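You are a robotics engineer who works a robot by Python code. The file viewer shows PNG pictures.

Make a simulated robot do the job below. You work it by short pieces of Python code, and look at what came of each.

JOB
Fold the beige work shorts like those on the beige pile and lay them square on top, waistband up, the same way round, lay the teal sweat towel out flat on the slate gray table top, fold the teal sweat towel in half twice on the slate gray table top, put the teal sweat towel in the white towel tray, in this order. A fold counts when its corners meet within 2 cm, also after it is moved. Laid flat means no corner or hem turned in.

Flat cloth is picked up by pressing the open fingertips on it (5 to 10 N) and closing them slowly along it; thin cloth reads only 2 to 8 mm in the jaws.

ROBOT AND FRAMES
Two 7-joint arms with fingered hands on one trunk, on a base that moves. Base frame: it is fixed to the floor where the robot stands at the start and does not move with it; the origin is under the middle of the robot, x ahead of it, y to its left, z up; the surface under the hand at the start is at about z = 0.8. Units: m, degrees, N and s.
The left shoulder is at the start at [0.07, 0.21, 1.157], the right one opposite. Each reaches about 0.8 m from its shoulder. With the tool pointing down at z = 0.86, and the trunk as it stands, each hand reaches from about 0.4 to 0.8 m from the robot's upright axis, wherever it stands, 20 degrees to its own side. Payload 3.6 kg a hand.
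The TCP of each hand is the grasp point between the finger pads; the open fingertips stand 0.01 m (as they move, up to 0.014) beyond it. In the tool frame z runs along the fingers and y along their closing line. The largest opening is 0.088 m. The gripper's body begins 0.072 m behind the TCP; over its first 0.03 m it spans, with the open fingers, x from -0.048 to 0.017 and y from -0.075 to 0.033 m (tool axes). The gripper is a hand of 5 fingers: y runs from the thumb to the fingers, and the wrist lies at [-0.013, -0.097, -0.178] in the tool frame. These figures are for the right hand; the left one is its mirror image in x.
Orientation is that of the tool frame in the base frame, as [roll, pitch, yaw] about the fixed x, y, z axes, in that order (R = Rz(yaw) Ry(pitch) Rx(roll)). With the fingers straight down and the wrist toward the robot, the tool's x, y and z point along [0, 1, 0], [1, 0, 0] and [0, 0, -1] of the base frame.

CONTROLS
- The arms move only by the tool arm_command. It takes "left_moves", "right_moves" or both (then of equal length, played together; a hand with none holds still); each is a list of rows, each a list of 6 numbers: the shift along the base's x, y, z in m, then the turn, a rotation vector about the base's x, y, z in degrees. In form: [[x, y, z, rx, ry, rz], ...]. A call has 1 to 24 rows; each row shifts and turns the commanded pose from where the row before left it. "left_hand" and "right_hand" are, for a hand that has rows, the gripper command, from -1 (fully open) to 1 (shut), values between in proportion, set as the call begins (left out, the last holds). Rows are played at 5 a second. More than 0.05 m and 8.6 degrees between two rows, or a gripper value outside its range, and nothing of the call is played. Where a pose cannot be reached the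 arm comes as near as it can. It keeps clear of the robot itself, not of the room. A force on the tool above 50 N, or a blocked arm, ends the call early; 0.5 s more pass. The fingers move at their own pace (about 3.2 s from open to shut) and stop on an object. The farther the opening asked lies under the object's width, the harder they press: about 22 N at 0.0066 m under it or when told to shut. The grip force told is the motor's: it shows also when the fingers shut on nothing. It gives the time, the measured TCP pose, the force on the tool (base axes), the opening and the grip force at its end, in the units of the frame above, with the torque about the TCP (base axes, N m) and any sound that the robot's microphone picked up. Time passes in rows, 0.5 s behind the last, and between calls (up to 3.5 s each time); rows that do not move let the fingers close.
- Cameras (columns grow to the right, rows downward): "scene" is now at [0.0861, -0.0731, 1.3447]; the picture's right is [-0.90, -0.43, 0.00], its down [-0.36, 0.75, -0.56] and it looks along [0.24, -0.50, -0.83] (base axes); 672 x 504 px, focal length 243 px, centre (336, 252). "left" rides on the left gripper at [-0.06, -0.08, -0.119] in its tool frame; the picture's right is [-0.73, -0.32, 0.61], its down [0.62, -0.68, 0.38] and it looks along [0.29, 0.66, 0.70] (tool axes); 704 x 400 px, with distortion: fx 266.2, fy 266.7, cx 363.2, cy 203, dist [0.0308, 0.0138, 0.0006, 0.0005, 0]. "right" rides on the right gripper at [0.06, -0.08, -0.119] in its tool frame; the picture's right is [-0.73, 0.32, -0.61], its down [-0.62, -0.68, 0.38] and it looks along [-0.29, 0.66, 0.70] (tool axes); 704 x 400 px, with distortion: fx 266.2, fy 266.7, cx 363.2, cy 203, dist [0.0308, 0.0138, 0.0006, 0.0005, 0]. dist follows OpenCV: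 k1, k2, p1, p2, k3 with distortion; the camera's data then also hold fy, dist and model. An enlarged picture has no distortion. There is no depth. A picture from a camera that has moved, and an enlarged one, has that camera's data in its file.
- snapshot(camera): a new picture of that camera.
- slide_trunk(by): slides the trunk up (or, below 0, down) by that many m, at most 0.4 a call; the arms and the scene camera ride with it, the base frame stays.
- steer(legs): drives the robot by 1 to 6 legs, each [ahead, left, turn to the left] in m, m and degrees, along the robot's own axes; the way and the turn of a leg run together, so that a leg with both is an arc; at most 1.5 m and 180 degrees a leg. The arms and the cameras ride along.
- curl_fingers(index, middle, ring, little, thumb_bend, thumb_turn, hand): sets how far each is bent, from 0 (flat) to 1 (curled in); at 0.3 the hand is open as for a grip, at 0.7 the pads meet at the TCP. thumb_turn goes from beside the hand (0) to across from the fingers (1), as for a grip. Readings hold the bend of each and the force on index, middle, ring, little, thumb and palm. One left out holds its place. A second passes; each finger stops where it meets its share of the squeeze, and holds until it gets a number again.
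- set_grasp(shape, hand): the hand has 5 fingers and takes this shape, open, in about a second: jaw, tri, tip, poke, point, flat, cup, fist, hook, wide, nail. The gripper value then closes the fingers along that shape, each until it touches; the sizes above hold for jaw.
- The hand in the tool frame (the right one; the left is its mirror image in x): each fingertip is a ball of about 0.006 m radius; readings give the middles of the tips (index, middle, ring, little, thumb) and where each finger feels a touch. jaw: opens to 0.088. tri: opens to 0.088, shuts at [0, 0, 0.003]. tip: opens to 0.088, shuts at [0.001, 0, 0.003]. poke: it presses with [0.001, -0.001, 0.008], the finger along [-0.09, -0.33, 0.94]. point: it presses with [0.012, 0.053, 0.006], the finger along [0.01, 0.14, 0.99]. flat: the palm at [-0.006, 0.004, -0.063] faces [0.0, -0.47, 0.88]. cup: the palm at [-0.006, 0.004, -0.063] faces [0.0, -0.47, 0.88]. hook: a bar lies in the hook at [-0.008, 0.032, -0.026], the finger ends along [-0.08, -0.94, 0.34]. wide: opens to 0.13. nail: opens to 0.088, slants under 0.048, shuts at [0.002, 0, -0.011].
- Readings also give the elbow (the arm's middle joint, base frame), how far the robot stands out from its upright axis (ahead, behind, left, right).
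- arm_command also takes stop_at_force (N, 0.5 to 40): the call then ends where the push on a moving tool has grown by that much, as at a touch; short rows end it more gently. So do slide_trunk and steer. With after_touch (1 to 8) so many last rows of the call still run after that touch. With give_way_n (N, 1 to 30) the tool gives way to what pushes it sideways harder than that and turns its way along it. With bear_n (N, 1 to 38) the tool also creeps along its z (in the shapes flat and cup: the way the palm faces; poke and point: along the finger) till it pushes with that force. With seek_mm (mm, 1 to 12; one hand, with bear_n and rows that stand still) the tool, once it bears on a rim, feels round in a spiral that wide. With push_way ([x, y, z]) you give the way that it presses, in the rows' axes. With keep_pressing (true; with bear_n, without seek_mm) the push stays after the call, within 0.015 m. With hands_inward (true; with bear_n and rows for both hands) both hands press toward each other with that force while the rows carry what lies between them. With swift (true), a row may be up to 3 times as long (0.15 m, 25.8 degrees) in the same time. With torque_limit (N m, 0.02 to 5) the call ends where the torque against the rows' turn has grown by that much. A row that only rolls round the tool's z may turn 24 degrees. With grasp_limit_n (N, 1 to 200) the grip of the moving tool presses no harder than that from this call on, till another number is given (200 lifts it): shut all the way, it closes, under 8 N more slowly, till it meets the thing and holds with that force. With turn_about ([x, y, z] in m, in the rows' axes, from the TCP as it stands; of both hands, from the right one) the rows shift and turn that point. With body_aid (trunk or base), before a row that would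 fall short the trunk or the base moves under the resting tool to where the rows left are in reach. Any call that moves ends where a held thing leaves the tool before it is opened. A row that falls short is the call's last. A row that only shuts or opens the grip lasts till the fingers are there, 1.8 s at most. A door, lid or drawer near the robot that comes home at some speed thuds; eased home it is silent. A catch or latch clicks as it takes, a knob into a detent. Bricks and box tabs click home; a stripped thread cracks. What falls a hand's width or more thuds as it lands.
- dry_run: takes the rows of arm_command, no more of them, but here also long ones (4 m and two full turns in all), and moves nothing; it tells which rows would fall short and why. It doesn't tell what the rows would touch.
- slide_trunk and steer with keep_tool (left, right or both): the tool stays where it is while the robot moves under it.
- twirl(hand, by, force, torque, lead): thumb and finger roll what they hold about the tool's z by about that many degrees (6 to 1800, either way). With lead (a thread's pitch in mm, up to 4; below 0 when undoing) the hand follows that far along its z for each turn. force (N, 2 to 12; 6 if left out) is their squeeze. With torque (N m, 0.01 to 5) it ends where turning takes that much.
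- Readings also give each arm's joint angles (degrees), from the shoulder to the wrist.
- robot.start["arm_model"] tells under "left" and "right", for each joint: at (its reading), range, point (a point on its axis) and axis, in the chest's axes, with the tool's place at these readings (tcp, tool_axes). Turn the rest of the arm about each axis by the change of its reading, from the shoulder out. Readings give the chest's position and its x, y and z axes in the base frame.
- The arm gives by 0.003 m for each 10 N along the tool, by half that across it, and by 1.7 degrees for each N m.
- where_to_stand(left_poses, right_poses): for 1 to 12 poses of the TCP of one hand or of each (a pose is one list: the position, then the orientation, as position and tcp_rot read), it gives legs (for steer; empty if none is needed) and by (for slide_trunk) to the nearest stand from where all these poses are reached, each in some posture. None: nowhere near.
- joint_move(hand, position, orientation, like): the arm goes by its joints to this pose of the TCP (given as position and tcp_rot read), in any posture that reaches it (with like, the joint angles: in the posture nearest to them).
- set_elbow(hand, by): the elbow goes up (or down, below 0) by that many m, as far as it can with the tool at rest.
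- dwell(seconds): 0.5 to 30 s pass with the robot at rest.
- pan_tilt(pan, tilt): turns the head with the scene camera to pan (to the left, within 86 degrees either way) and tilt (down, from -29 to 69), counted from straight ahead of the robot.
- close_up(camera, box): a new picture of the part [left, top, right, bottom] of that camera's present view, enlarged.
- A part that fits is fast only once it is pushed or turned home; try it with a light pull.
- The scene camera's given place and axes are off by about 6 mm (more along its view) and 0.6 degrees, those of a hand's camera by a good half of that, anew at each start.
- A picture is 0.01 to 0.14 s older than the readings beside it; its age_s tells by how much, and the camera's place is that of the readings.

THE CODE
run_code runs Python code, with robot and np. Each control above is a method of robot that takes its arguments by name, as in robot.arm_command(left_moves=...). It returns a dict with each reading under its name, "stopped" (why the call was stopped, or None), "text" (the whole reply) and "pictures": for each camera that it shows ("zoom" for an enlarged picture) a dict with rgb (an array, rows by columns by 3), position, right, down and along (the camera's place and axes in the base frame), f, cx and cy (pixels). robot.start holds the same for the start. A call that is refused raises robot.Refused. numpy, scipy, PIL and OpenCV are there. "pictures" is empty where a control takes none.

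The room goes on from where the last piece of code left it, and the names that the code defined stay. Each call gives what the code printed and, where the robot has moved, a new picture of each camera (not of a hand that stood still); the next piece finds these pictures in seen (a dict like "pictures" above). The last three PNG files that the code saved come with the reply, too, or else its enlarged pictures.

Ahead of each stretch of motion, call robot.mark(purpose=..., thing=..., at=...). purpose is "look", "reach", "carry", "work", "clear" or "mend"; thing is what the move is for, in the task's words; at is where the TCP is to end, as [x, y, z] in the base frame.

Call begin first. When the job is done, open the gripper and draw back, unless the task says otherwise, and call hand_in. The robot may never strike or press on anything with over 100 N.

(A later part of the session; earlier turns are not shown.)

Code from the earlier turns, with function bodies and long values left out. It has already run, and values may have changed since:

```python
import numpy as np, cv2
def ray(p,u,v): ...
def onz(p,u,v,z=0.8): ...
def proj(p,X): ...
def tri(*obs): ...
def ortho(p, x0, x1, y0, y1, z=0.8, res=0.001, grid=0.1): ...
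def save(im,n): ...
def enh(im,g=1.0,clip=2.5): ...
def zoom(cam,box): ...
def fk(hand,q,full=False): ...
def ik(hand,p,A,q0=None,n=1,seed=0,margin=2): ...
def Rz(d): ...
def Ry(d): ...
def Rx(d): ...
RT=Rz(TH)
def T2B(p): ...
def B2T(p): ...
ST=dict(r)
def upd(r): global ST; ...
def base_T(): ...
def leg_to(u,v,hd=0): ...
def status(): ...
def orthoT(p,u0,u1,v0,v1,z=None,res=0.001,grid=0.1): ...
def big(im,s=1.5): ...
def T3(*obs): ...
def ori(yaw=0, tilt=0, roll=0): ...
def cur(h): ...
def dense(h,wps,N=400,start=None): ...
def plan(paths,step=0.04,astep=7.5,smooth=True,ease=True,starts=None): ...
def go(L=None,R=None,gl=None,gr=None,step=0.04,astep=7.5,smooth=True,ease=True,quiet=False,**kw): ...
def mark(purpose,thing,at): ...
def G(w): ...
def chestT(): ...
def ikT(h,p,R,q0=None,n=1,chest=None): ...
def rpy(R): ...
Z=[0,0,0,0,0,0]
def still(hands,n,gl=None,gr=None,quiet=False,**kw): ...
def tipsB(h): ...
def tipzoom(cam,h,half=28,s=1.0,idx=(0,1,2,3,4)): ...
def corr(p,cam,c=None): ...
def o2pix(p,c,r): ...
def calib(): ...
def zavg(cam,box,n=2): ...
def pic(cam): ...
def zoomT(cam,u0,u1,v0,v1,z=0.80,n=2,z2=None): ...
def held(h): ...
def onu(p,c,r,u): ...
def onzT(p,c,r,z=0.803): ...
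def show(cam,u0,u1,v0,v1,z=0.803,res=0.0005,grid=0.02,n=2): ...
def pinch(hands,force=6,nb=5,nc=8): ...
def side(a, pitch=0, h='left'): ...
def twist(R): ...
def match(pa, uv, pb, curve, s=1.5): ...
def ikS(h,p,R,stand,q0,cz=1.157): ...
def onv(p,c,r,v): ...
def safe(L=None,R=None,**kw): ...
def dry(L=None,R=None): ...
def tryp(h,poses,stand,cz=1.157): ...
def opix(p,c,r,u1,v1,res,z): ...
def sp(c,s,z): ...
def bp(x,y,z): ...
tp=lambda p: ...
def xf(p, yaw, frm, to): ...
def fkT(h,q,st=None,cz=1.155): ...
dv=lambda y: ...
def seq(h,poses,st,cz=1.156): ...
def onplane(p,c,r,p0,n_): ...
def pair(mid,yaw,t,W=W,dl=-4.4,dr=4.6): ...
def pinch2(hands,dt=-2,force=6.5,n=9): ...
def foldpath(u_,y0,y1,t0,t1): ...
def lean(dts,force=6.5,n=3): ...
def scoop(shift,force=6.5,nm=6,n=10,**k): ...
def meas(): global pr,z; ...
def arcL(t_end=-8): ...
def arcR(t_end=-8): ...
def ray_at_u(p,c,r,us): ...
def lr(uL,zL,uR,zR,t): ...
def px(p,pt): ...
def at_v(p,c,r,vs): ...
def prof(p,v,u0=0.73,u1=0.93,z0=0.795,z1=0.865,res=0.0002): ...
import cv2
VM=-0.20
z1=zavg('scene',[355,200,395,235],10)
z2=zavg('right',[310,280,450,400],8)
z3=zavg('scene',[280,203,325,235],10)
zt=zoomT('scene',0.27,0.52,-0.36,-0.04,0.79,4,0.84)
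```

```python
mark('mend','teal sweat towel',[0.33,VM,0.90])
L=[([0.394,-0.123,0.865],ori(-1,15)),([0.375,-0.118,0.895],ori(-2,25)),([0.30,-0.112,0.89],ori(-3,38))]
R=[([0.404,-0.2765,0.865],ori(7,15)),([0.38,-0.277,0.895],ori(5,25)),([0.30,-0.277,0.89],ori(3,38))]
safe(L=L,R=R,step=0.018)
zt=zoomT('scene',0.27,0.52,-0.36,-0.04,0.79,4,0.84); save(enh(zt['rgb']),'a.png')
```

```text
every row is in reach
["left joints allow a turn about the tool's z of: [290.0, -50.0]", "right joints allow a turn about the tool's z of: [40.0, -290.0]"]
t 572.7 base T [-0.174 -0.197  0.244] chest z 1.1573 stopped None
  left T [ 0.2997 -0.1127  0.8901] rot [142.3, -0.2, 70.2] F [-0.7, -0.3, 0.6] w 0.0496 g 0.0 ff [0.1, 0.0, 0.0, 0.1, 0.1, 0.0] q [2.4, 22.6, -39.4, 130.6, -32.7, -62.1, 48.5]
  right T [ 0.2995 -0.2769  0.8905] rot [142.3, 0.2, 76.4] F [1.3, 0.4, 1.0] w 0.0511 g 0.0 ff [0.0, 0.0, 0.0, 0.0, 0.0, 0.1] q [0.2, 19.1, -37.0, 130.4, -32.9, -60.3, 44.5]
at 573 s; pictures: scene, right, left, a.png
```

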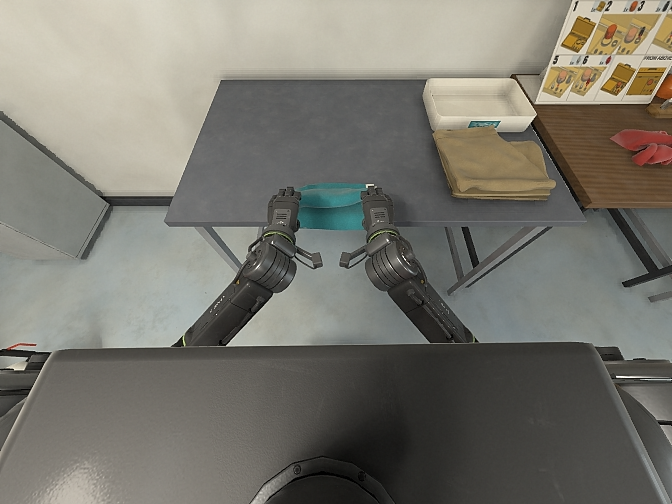

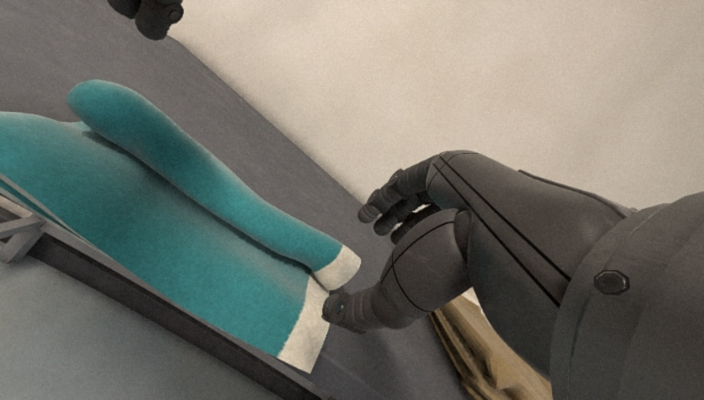

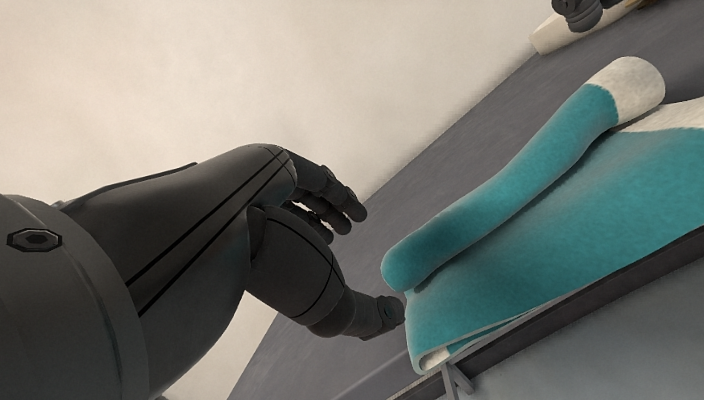

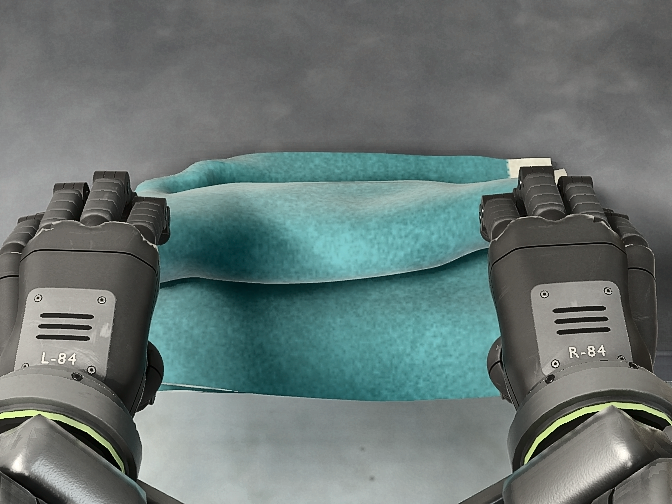

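```python
zl=zavg('left',[400,280,580,392],6); save(enh(zl['rgb']),'a.png')
zr=zavg('right',[200,290,360,390],6); save(enh(zr['rgb']),'b.png')
zr2=zavg('right',[0,160,150,280],6); save(enh(zr2['rgb']),'c.png')
pl=pic('left'); pr=pic('right'); print(B2T(pl['position']),B2T(pr['position']))
```

```text
[ 0.1619 -0.1662  0.9345] [ 0.1572 -0.2211  0.9367]
at 573 s; pictures: a.png, b.png, c.png
```

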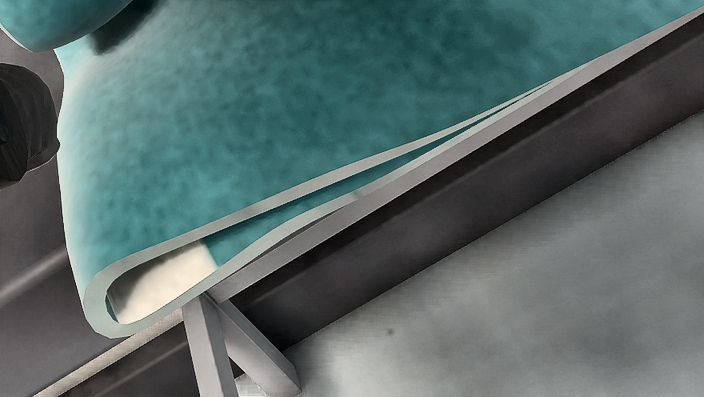

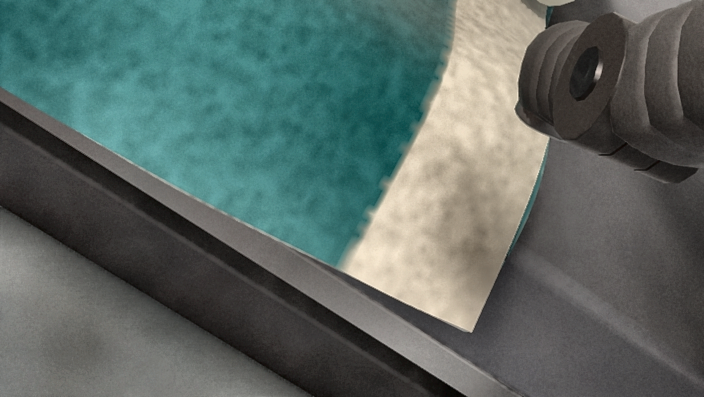

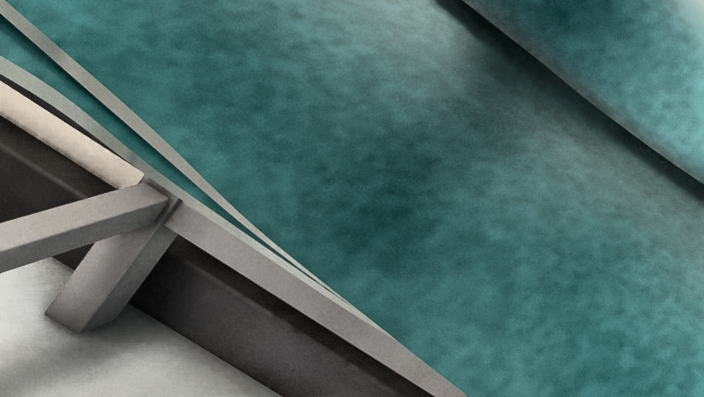

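```python
save(enh(orthoT(zt,0.27,0.40,-0.34,-0.04,0.805,0.0004,0.01)),'a.png')
save(enh(orthoT(pl,0.27,0.40,-0.34,-0.04,0.805,0.0004,0.01)),'b.png')
save(enh(orthoT(pr,0.27,0.40,-0.34,-0.04,0.805,0.0004,0.01)),'c.png')
print(B2T(zt['position']))
```

```text
[-0.0594 -0.2012  1.3565]
at 573 s; pictures: a.png, b.png, c.png
```

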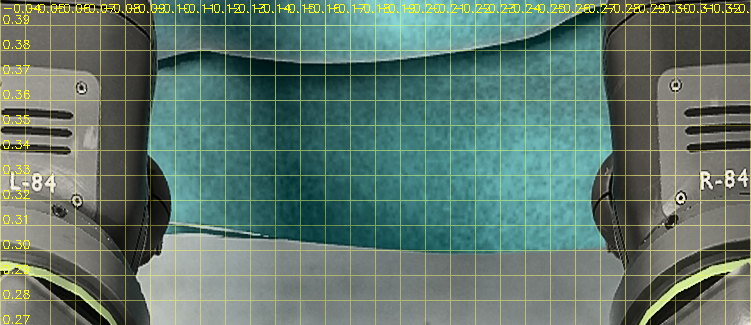

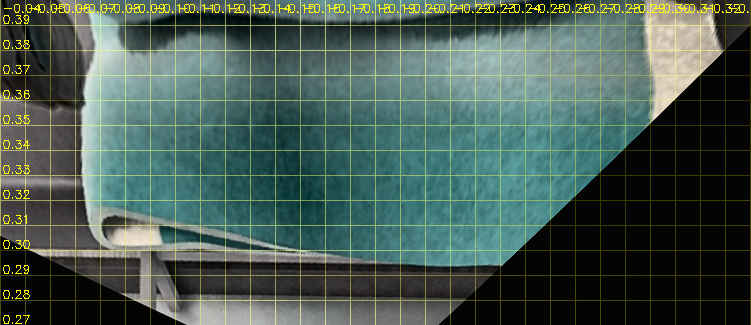

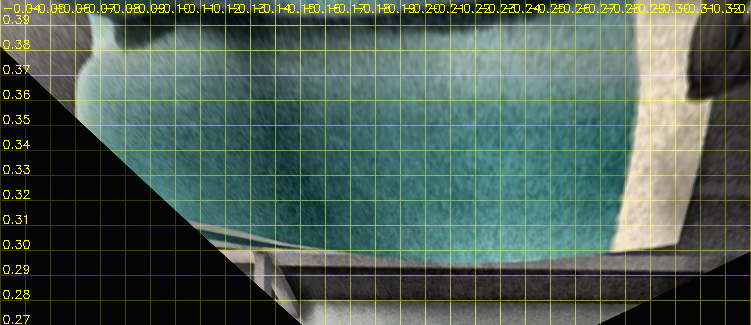

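```python
L=[([0.283,-0.108,0.845],ori(-2,52)),([0.296,-0.106,0.805],ori(-1,60))]
R=[([0.281,-0.276,0.845],ori(1,52)),([0.294,-0.275,0.804],ori(0,60))]
mark('mend','teal sweat towel',[0.295,-0.19,0.805])
safe(L=L,R=R,gl=G(0.038),gr=G(0.038),step=0.02)
print(np.round(tipsB('left')@RT,4)); print(np.round(tipsB('right')@RT,4))
```

```text
every row is in reach
["left joints allow a turn about the tool's z of: [240.0, -70.0]", "right joints allow a turn about the tool's z of: [60.0, -240.0]"]
t 574.6 base T [-0.174 -0.197  0.244] chest z 1.157 stopped None
  left T [ 0.296  -0.1057  0.8049] rot [120.0, 0.0, 72.3] F [-1.9, -1.2, 0.9] w 0.0392 g 0.2 ff [0.0, 0.0, 0.1, 0.0, 0.0, 0.0] q [-8.1, 20.2, -40.4, 104.8, -95.7, -43.2, 104.6]
  right T [ 0.2941 -0.2756  0.8039] rot [119.7, 0.2, 73.2] F [1.5, 0.5, 2.4] w 0.0377 g 0.0 ff [0.0, 0.0, 0.0, 0.0, 0.0, 0.1] q [-9.6, 15.9, -38.8, 103.5, -99.4, -42.1, 104.1]
[[ 0.3111 -0.1112  0.825 ]
 [ 0.3115 -0.0971  0.8251]
 [ 0.3078 -0.0827  0.826 ]
 [ 0.302  -0.0709  0.8343]
 [ 0.2839 -0.1057  0.781 ]]
[[ 0.3086 -0.2708  0.8252]
 [ 0.3096 -0.2844  0.8238]
 [ 0.3064 -0.2983  0.8261]
 [ 0.2981 -0.3113  0.8331]
 [ 0.2843 -0.2749  0.7809]]
at 575 s; pictures: scene, right, left
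```

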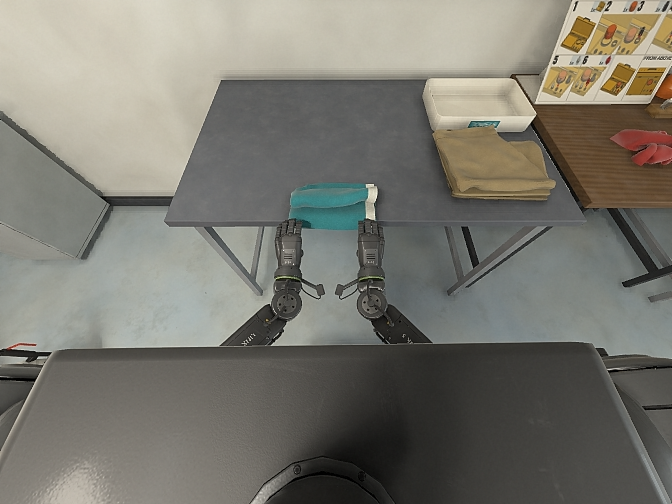

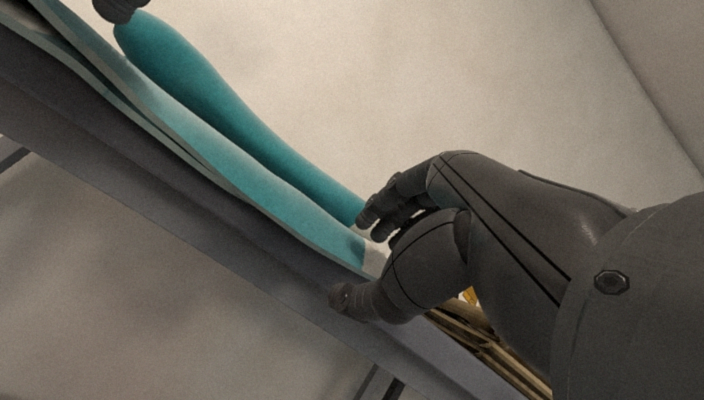

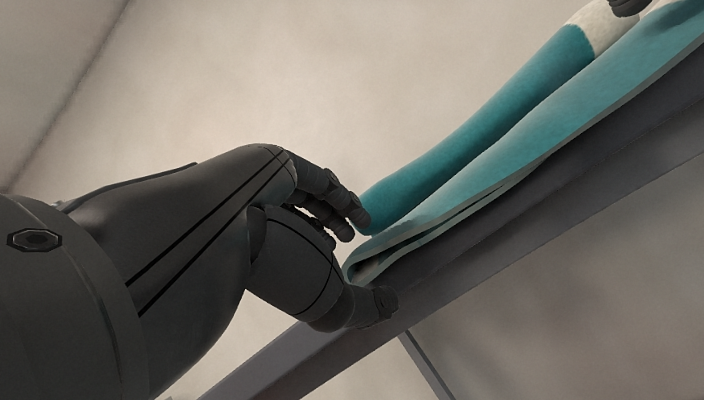

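```python
zr=zavg('right',[190,150,400,300],8); save((np.clip(zr['rgb']/150.0,0,1)**0.8*255).astype(np.uint8),'a.png')
zl=zavg('left',[520,20,704,190],8); save((np.clip(zl['rgb']/150.0,0,1)**0.8*255).astype(np.uint8),'b.png')
pr=pic('right'); pl=pic('left')
def front(p,u,v0=-0.34,v1=-0.04,z0=0.76,z1=0.85,res=0.0003):
    vs=np.arange(v1,v0,-res); zs=np.arange(z1,z0,-res); V,Zz=np.meshgrid(vs,zs)
    pts=np.stack([np.full_like(V,u),V,Zz],-1)@RT.T
    d=pts-np.array(p['position']); a=d@np.array(p['along']); a=np.maximum(a,1e-3)
    x=(d@np.array(p['right']))/a; y=(d@np.array(p['down']))/a
    if p.get('dist') is not None:
        k=p['dist']; r2=x*x+y*y; s=1+k[0]*r2+k[1]*r2*r2; x=x*s; y=y*s
    im=cv2.remap(p['rgb'],(p['cx']+p['f']*x).astype(np.float32),(p['cy']+p['f']*y).astype(np.float32),cv2.INTER_LINEAR)
    im=(np.clip(im/150.0,0,1)**0.8*255).astype(np.uint8).copy()
    for v in np.arange(np.ceil(v0*50)/50,v1,0.02):
        c=int((v1-v)/res); cv2.line(im,(c,0),(c,8),(255,255,0),1); cv2.putText(im,'%.2f'%v,(c+1,20),0,0.35,(255,0,0),1)
    for zz in np.arange(np.ceil(z0*100)/100,z1,0.01):
        r=int((z1-zz)/res); cv2.line(im,(0,r),(im.shape[1],r),(200,200,0),1); cv2.putText(im,'%.2f'%zz,(1,r-2),0,0.35,(255,0,0),1)
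    return im
save(np.vstack([front(pl,0.308),front(pr,0.308)]),'c.png'); print(B2T(pr['position']))
```

```text
[ 0.1478 -0.2123  0.7931]
at 575 s; pictures: a.png, b.png, c.png
```

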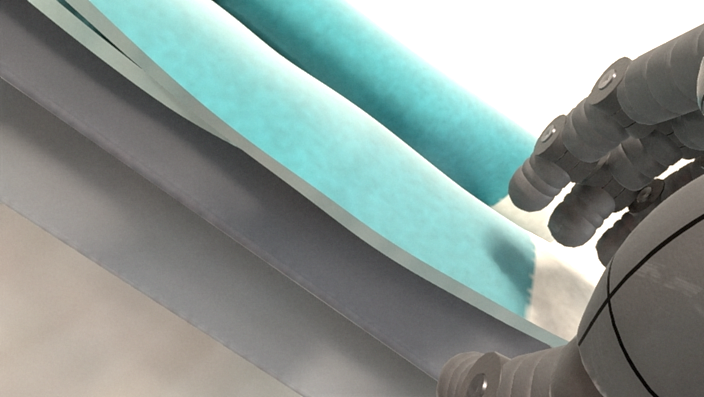

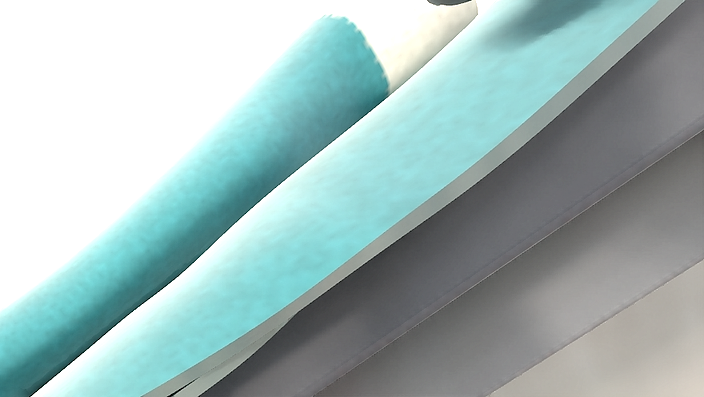

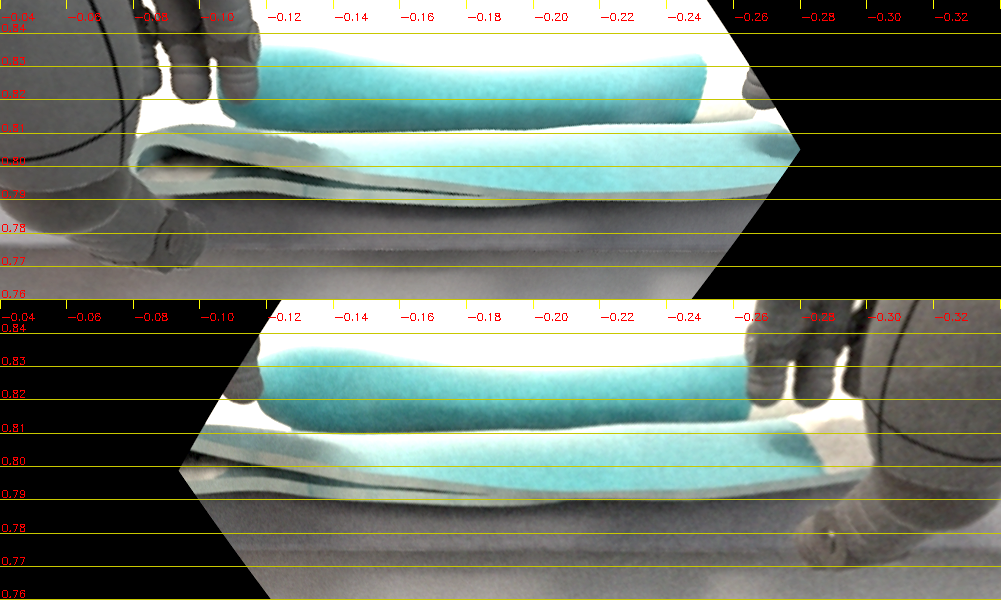

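```python
mark('mend','teal sweat towel',[0.326,-0.19,0.808])
safe(L=[([0.3345,-0.106,0.8045],ori(-1,60))],R=[([0.332,-0.275,0.8035],ori(0,60))],step=0.012,quiet=True)
print(ST['left_contact_force'],ST['right_contact_force'],ST['left_finger forces'],ST['right_finger forces'])
d=list(T2B(np.array([-0.008,0,0.004]))/5)+[0,0,0]
r=upd(robot.arm_command(left_moves=[d]*5+[Z]*4,right_moves=[d]*5+[Z]*4,left_hand=1,right_hand=1))
status(); print(held('left'),held('right'))
```

```text
every row is in reach
["left joints allow a turn about the tool's z of: [240.0, -60.0]", "right joints allow a turn about the tool's z of: [50.0, -240.0]"]
[-2.2, -1.4, 0.8] [1.0, 0.7, 1.9] [0.1, 0.0, 0.0, 0.1, 0.1, 0.0] [0.0, 0.1, 0.0, 0.1, 0.0, 0.0]
t 578.4 base T [-0.174 -0.197  0.244] chest z 1.1571 stopped None
  left T [ 0.3262 -0.1051  0.8098] rot [119.8, 0.0, 72.3] F [-0.5, -2.3, 5.7] w 0.0 g 22.6 ff [0.1, 0.0, 0.1, 0.1, 0.0, 0.1] q [-3.8, 18.6, -39.0, 101.5, -93.2, -40.8, 103.7]
  right T [ 0.3239 -0.2747  0.8103] rot [119.9, -0.2, 73.2] F [2.9, -0.2, 10.4] w 0.0 g 21.6 ff [0.0, 0.0, 0.0, 0.1, 0.1, 0.0] q [-5.5, 14.0, -37.2, 100.9, -96.0, -39.6, 102.2]
gap 0.0170/0.0173 grip 22.6 gap 0.0140/0.0145 grip 21.6
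at 579 s; pictures: scene, right, left
```

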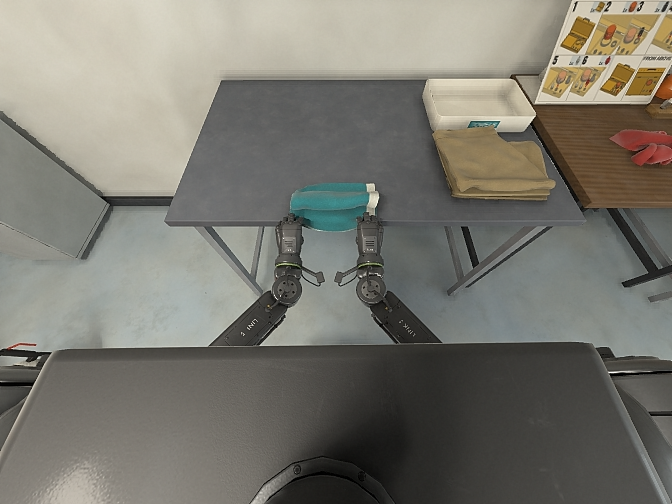

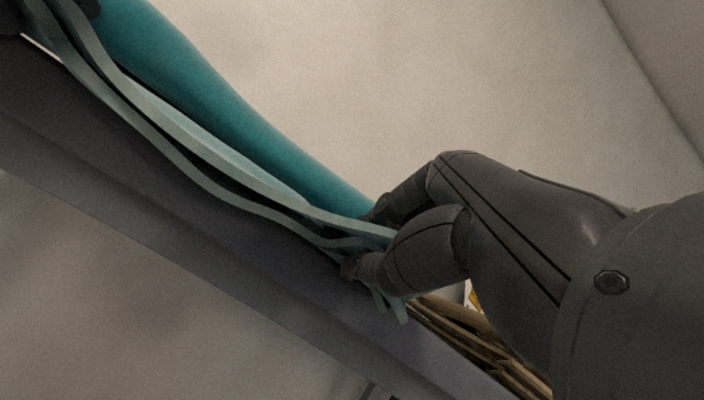

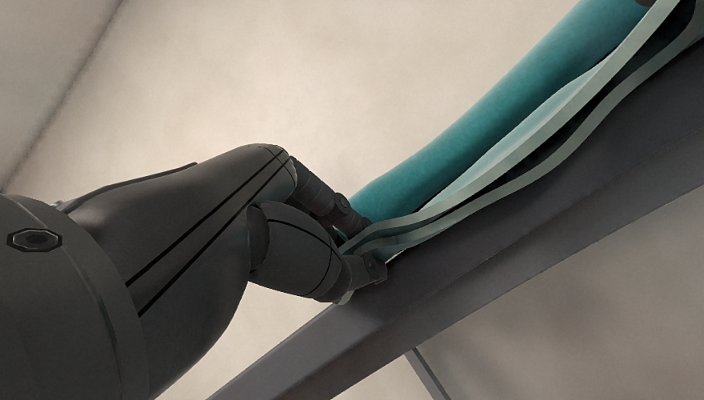

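```python
zr=zavg('right',[290,190,440,335],10); save((np.clip(zr['rgb']/120.0,0,1)**0.8*255).astype(np.uint8),'a.png')
zl=zavg('left',[315,200,445,315],10); save((np.clip(zl['rgb']/120.0,0,1)**0.8*255).astype(np.uint8),'b.png')
zs=zavg('scene',[280,175,392,250],6); save(enh(zs['rgb']),'c.png')
```

```text
at 586 s; pictures: a.png, b.png, c.png
```

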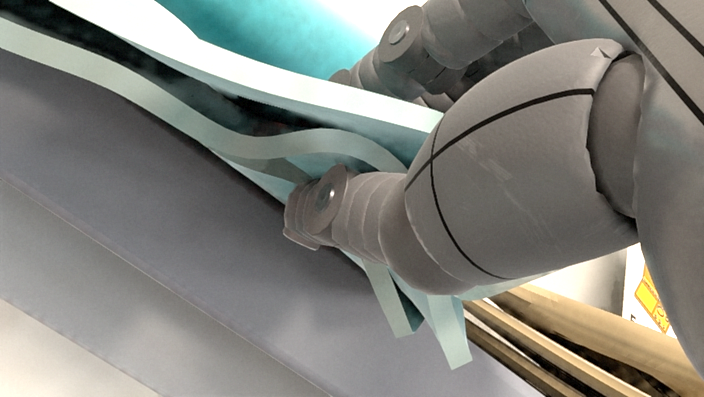

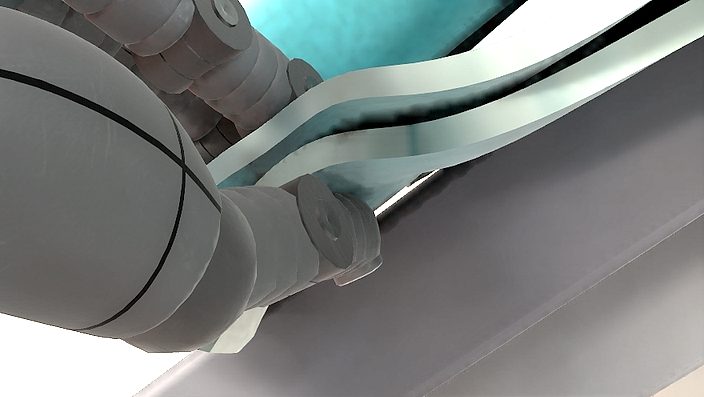

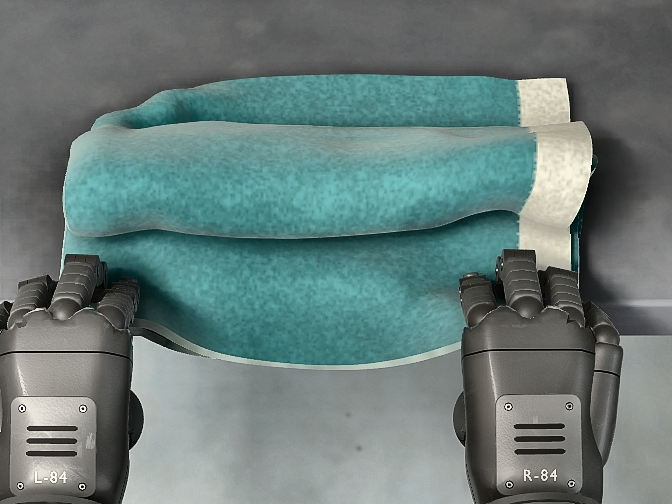

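```python
print(np.round(tipsB('right')@RT,4))
mark('mend','teal sweat towel',[0.317,-0.275,0.821])
d1=list(T2B(np.array([0.003,0,0.007]))/3)+[0,0,0]; d2=list(T2B(np.array([-0.010,0,0.004]))/3)+[0,0,0]
dl=list(T2B(np.array([0,0,0.006]))/6)+[0,0,0]
r=upd(robot.arm_command(right_moves=[d1]*3+[d2]*3+[Z],left_moves=[dl]*6+[Z],right_hand=G(0.02)))
print(np.round(tipsB('right')@RT,4))
zr=zavg('right',[290,190,440,335],10); save((np.clip(zr['rgb']/120.0,0,1)**0.8*255).astype(np.uint8),'a.png')
```

```text
[[ 0.3314 -0.2671  0.8137]
 [ 0.331  -0.2837  0.8145]
 [ 0.3274 -0.2983  0.8136]
 [ 0.3153 -0.3108  0.8149]
 [ 0.3227 -0.2745  0.8026]]
[[ 0.3279 -0.2689  0.8308]
 [ 0.3279 -0.2837  0.8312]
 [ 0.3256 -0.298   0.8336]
 [ 0.3175 -0.3111  0.8392]
 [ 0.3107 -0.275   0.8027]]
at 588 s; pictures: scene, right, left, a.png
```

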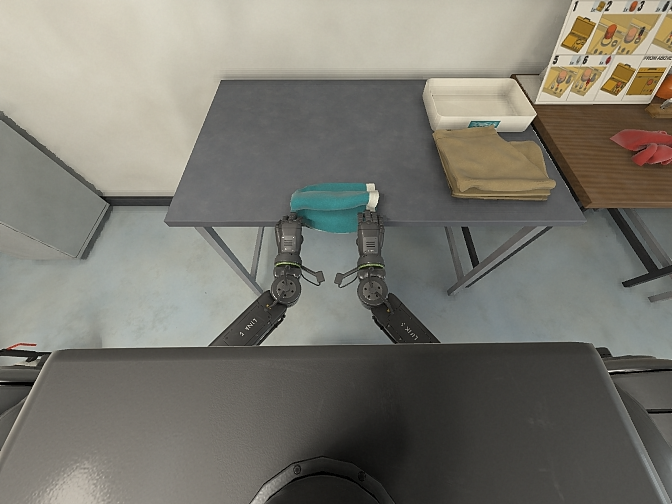

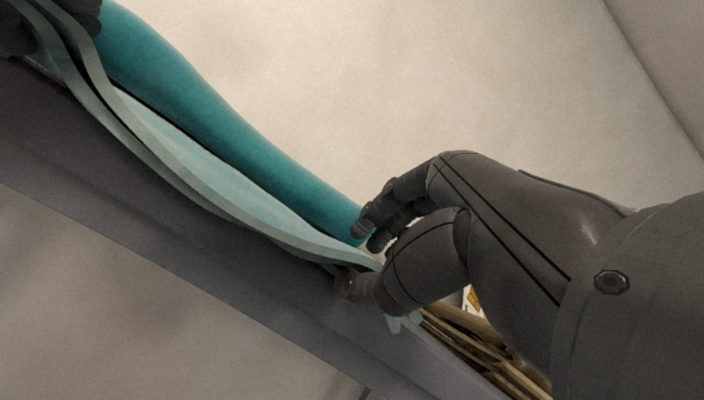

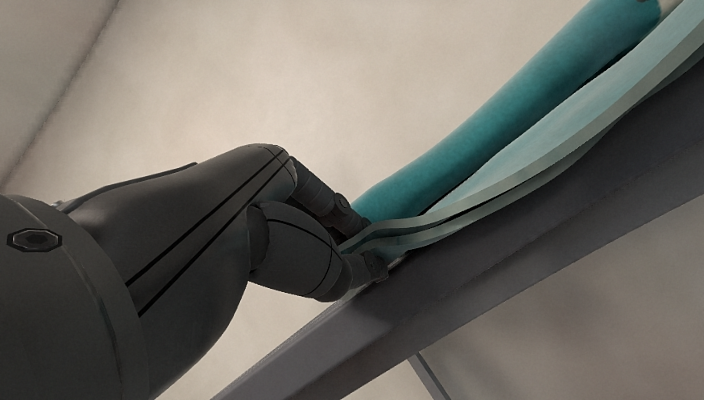

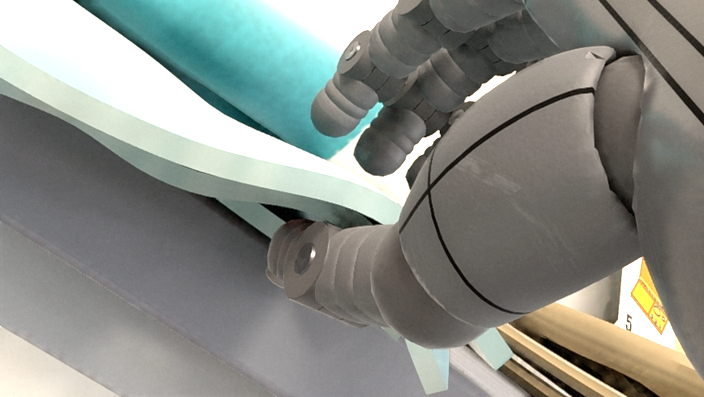

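```python
mark('mend','teal sweat towel',[0.323,-0.275,0.826])
d1=list(T2B(np.array([0.001,0,0.005]))/2)+[0,0,0]; d2=list(T2B(np.array([0.005,0,0.0]))/2)+[0,0,0]
dl=list(T2B(np.array([0,0,0.008]))/4)+[0,0,0]
r=upd(robot.arm_command(right_moves=[d1]*2+[d2]*2+[Z]*3,left_moves=[dl]*4+[Z]*3,right_hand=1))
print(np.round(tipsB('right')@RT,4),held('right'),held('left'))
zr=zavg('right',[290,190,440,335],10); save((np.clip(zr['rgb']/120.0,0,1)**0.8*255).astype(np.uint8),'a.png')
```

```text
[[ 0.3272 -0.2692  0.8239]
 [ 0.3285 -0.2836  0.822 ]
 [ 0.322  -0.2973  0.8218]
 [ 0.3141 -0.3103  0.8283]
 [ 0.3187 -0.2748  0.8088]] gap 0.0173/0.0164 grip 19.4 gap 0.0139/0.0131 grip 21.8
at 590 s; pictures: scene, right, left, a.png
```

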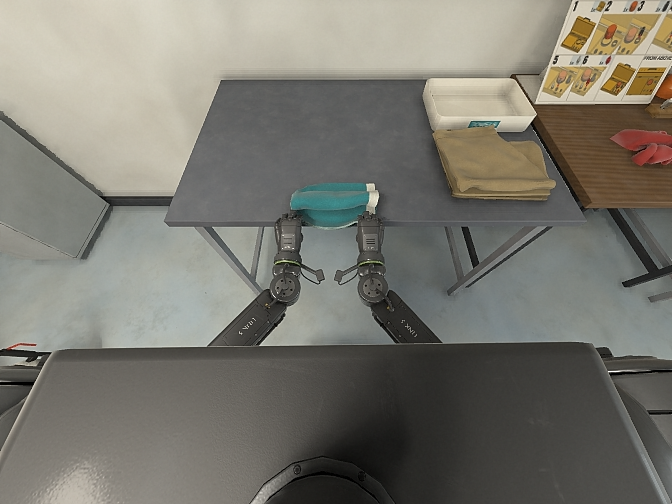

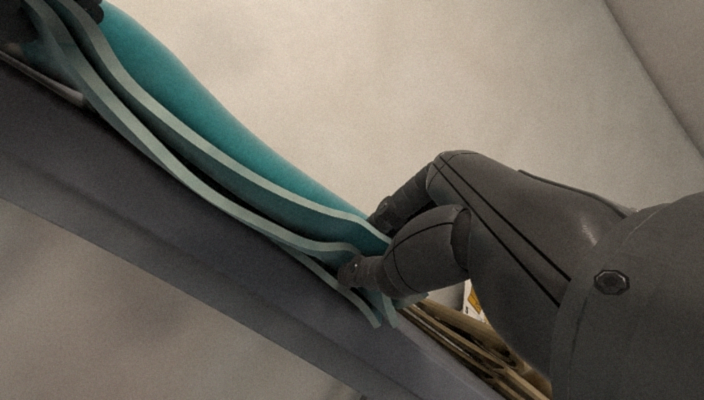

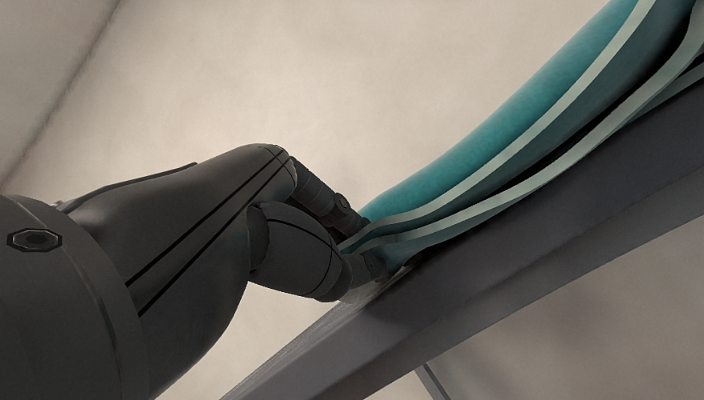

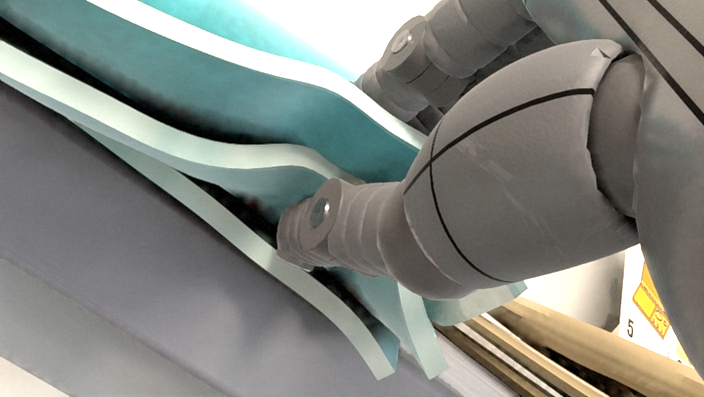

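```python
pL,pR=cur('left')[0],cur('right')[0]; print(pL,pR)
Wt=float(np.linalg.norm((pL-pR)[:2])); VM=float((pL[1]+pR[1])/2); print(Wt,VM)
def pp(u,zz,t,vm=None,yw=-0.8,d=1.5): return pair([u,VM if vm is None else vm,zz],yw,t,W=Wt,dl=-d,dr=d)
pts=[(0.33,0.90,52),(0.36,1.0,45),(0.385,1.10,42),(0.32,1.085,44),(0.31,1.03,42),(0.40,0.98,38),(0.50,0.94,35),(0.575,0.92,35)]
wp=[pp(*q) for q in pts]; L=[w[0] for w in wp]; R=[w[1] for w in wp]; bT=base_T()
print(seq('left',L,bT)); print(seq('right',R,bT))
print(dry(L[:3],R[:3])['text'][:300]); print(dry(L,R)['text'][:500])
```

```text
[ 0.327  -0.1054  0.8222] [ 0.3228 -0.2745  0.8228]
0.16915179573389102 -0.18990539137778142
0.0/15/121/-41 0.0/4/129/-61 0.0/-13/127/-78 0.0/-14/140/-78 0.0/-5/140/-72 0.0/-2/119/-63 0.0/-2/92/-51 0.0/-4/66/-38
0.0/11/121/-41 0.0/0/129/-62 0.0/-13/126/-78 0.0/-14/140/-78 0.0/-5/140/-73 0.0/-2/119/-64 0.0/-1/92/-53 0.0/-3/66/-39
every row is in reach
every row is in reach
left fingertips at the last pose, as now bent (base frame): [[0.345, -0.221, 1.1], [0.349, -0.208, 1.1], [0.347, -0.191, 1.098], [0.344, -0.177, 1.107], [0.335, -0.213, 1.092]]
right fingertips at the last pose, as now bent (base frame): [[0.296, -0.37, 1.101], [0.292, -0.383, 
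left hand would fall short: row 9 (row 9: the arm would meet the robot's body; short by 0.022 m and 1.0 degrees; another posture of the arm reaches the last pose; with body_aid the robot looks for a place from which the rows are in reach); right hand would fall short: row 9 (row 9: the arm would meet the robot's body; short by 0.031 m and 1.0 degrees; another posture of the arm reaches the last pose; with body_aid the robot looks for a place from which the rows are in reach)
left hand would fall short: row 9 (row 9: the arm would meet the robot's body; short by 0.022 m and 1.0 degrees; another posture of the arm reaches the last pose; with body_aid the robot looks for a place from which the rows are in reach)
right hand would fall short: row 9 (row 9: the arm would meet the robot's body; short by 0.031 m and 1.0 degrees; another posture of the arm reaches the last pose; with body_aid the robot looks for a place from which the rows are in reach)
left fingertips at th
at 590 s; pictures: scene
```

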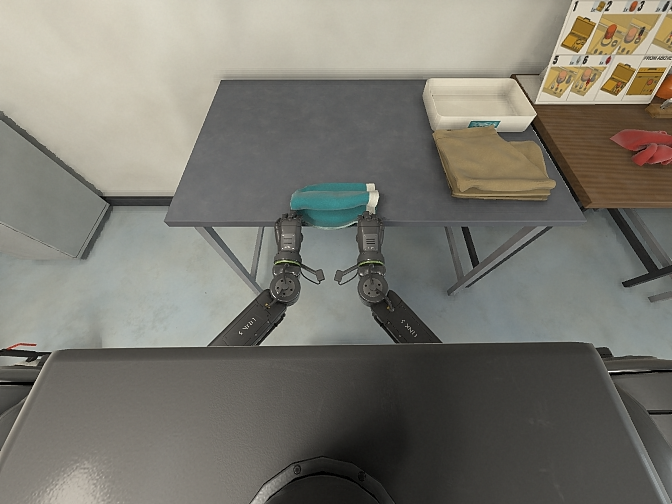

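```python
mark('mend','teal sweat towel',[0.385,VM,1.10])
safe(L=L[:3],R=R[:3],step=0.025)
print(held('left'),held('right'))
zt=zoomT('scene',0.33,0.45,-0.36,-0.03,0.80,4,1.12); save(enh(zt['rgb']),'a.png')
```

```text
every row is in reach
["left joints allow a turn about the tool's z of: [260.0, 0.0]", "right joints allow a turn about the tool's z of: [0.0, -10.0]"]
t 594.4 base T [-0.174 -0.197  0.244] chest z 1.1567 stopped None
  left T [ 0.3862 -0.1058  1.1   ] rot [137.8, 0.1, 71.1] F [-1.1, -0.8, -0.1] w 0.0 g 22.0 ff [0.0, 0.1, 0.1, 0.0, 0.0, 0.1] q [29.3, -8.0, -16.8, 128.7, -15.9, -80.8, 7.3]
  right T [ 0.3838 -0.2749  1.1004] rot [137.8, 0.1, 74.1] F [1.3, 0.3, 0.2] w 0.0 g 22.0 ff [0.0, 0.1, 0.0, 0.0, 0.0, 0.0] q [29.1, -9.9, -19.5, 128.0, -20.5, -81.0, 8.5]
gap 0.0136/0.0131 grip 22.0 gap 0.0160/0.0142 grip 22.0
at 596 s; pictures: scene, right, left, a.png
```

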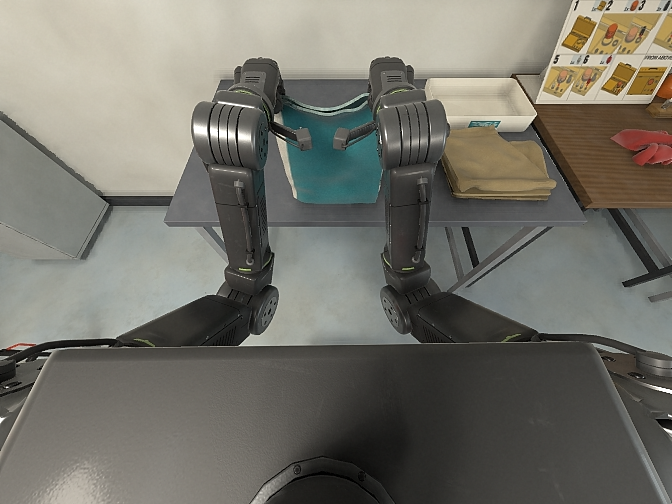

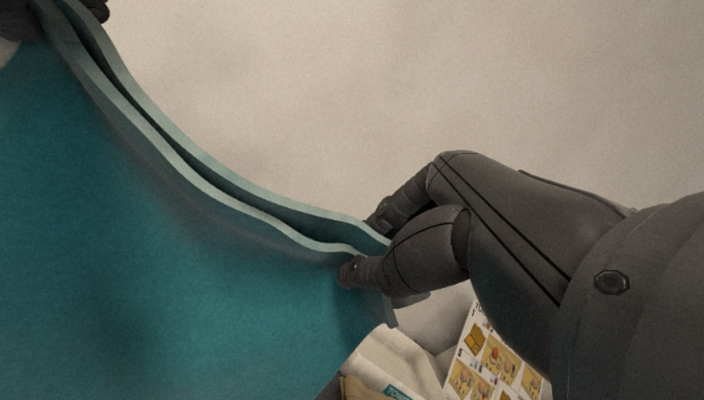

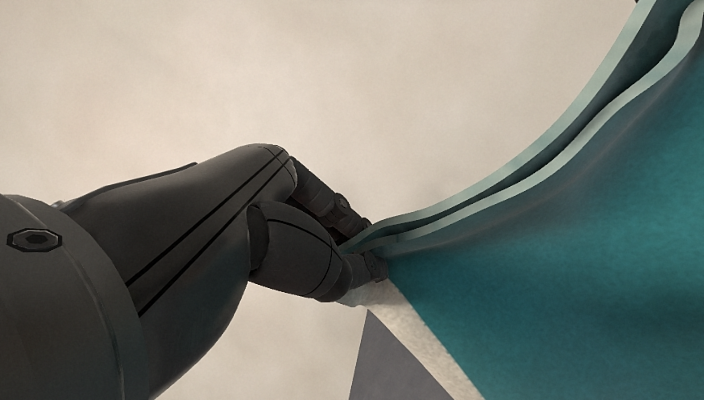

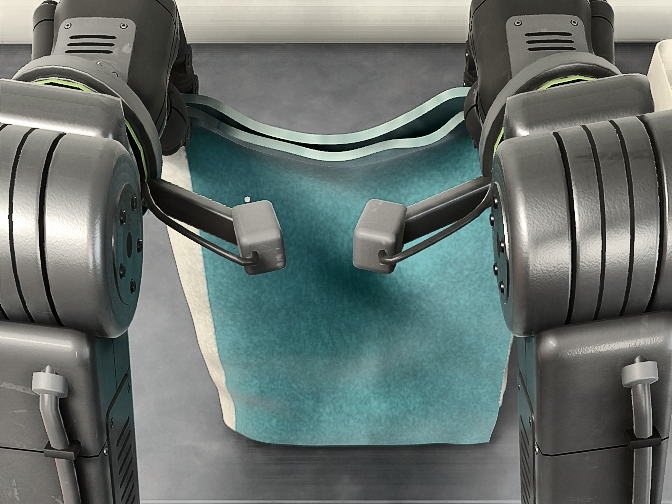

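```python
mark('mend','teal sweat towel',[0.30,VM,0.95])
upd(robot.steer(legs=[leg_to(-0.26,-0.195,0)])); print(base_T())
Wt=0.174
wp=[pp(0.295,1.02,40),pp(0.295,0.95,38)]
safe(L=[w[0] for w in wp],R=[w[1] for w in wp],step=0.03)
print(held('left'),held('right'))
zt=zoomT('scene',0.26,0.34,-0.36,-0.03,0.66,4,0.97); save(enh(zt['rgb']),'a.png')
```

```text
(np.float64(-0.2598486909501493), np.float64(-0.19774364164618238), np.float64(-0.35632807179818826))
every row is in reach
["left joints allow a turn about the tool's z of: [300.0, -30.0]", "right joints allow a turn about the tool's z of: [30.0, -300.0]"]
t 601.6 base T [-0.26  -0.198 -0.356] chest z 1.157 stopped None
  left T [ 0.2962 -0.1023  0.9511] rot [142.1, 0.2, 71.0] F [-0.8, -0.9, 0.1] w 0.0 g 22.2 ff [0.1, 0.1, 0.1, 0.0, 0.0, 0.0] q [15.9, 13.7, -29.3, 122.9, -18.2, -64.8, 34.1]
  right T [ 0.2927 -0.2769  0.9501] rot [141.9, 0.2, 74.0] F [1.7, 1.3, 0.7] w 0.0 g 21.9 ff [0.1, 0.1, 0.1, 0.0, 0.1, 0.0] q [16.6, 12.1, -32.2, 122.2, -22.4, -66.6, 36.2]
gap 0.0136/0.0131 grip 22.2 gap 0.0160/0.0142 grip 21.9
at 603 s; pictures: scene, right, left, a.png
```

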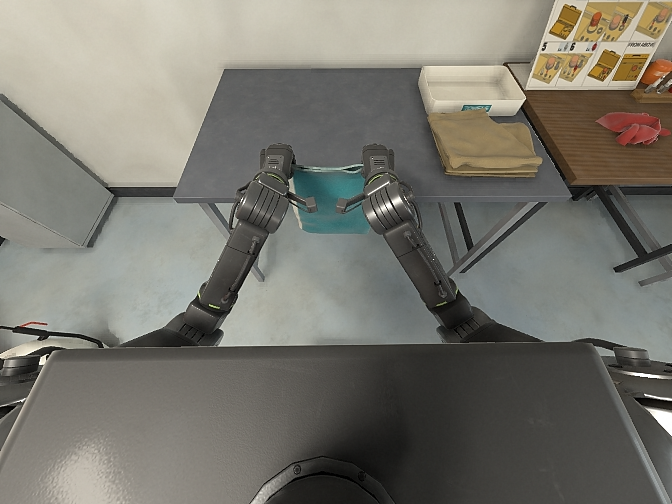

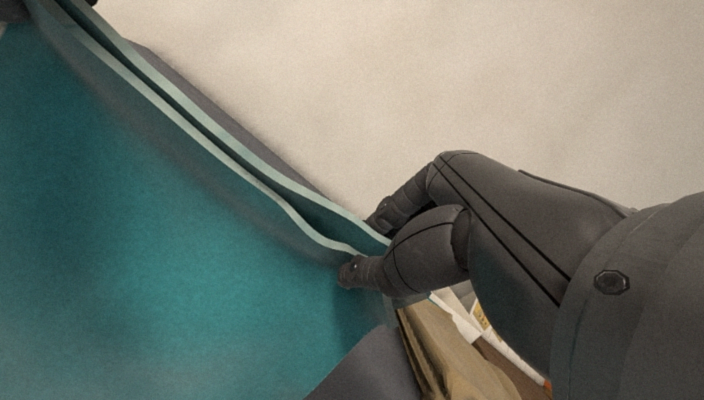

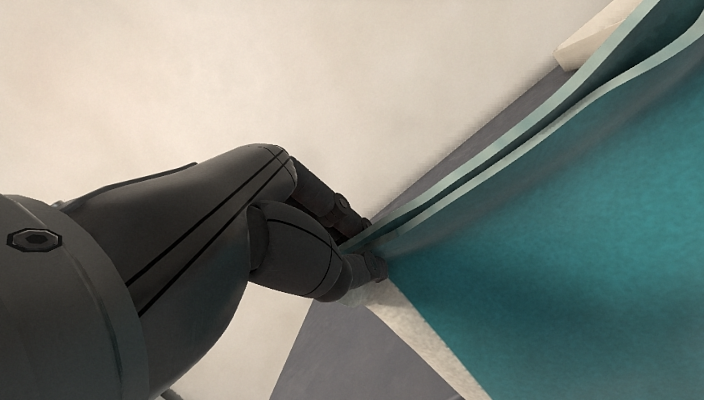

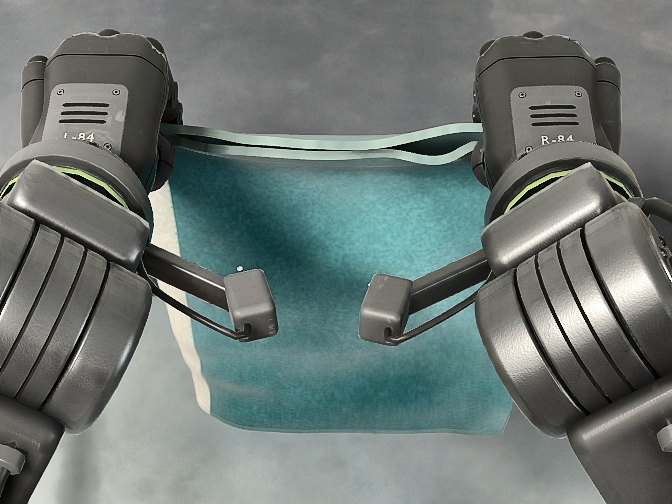

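```python
mark('mend','teal sweat towel',[0.54,VM,0.905])
upd(robot.steer(legs=[leg_to(-0.135,-0.195,0)])); print(base_T(),cur('left')[0],cur('right')[0])
wp=[pp(0.49,0.925,36),pp(0.54,0.905,35)]
safe(L=[w[0] for w in wp],R=[w[1] for w in wp],step=0.015)
print(held('left'),held('right'))
zt=zoomT('scene',0.28,0.56,-0.36,-0.03,0.79,4,0.90); save(enh(zt['rgb']),'a.png')
save(orthoT(zt,0.28,0.50,-0.35,-0.03,0.807,0.0004,0.02),'b.png')
```

```text
(np.float64(-0.13747152642041655), np.float64(-0.19215082467593186), np.float64(0.04367192820181387)) [ 0.4202 -0.096   0.9511] [ 0.4181 -0.2702  0.9504]
every row is in reach
["left joints allow a turn about the tool's z of: [200.0, -60.0]", "right joints allow a turn about the tool's z of: [60.0, -210.0]"]
t 608.4 base T [-0.137 -0.192  0.044] chest z 1.1566 stopped None
  left T [ 0.5412 -0.1029  0.9041] rot [145.1, 0.2, 71.0] F [-0.8, -0.5, 0.1] w 0.0 g 22.7 ff [0.1, 0.0, 0.1, 0.1, 0.1, 0.0] q [33.6, 13.1, -34.9, 90.3, -13.3, -50.9, 42.9]
  right T [ 0.5385 -0.2766  0.9042] rot [145.1, 0.0, 73.9] F [1.1, 0.7, 0.7] w 0.0 g 22.1 ff [0.0, 0.0, 0.0, 0.0, 0.1, 0.1] q [33.6, 12.9, -35.9, 90.8, -15.7, -53.1, 45.2]
gap 0.0136/0.0131 grip 22.7 gap 0.0160/0.0142 grip 22.1
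at 609 s; pictures: scene, right, left, a.png, b.png
```

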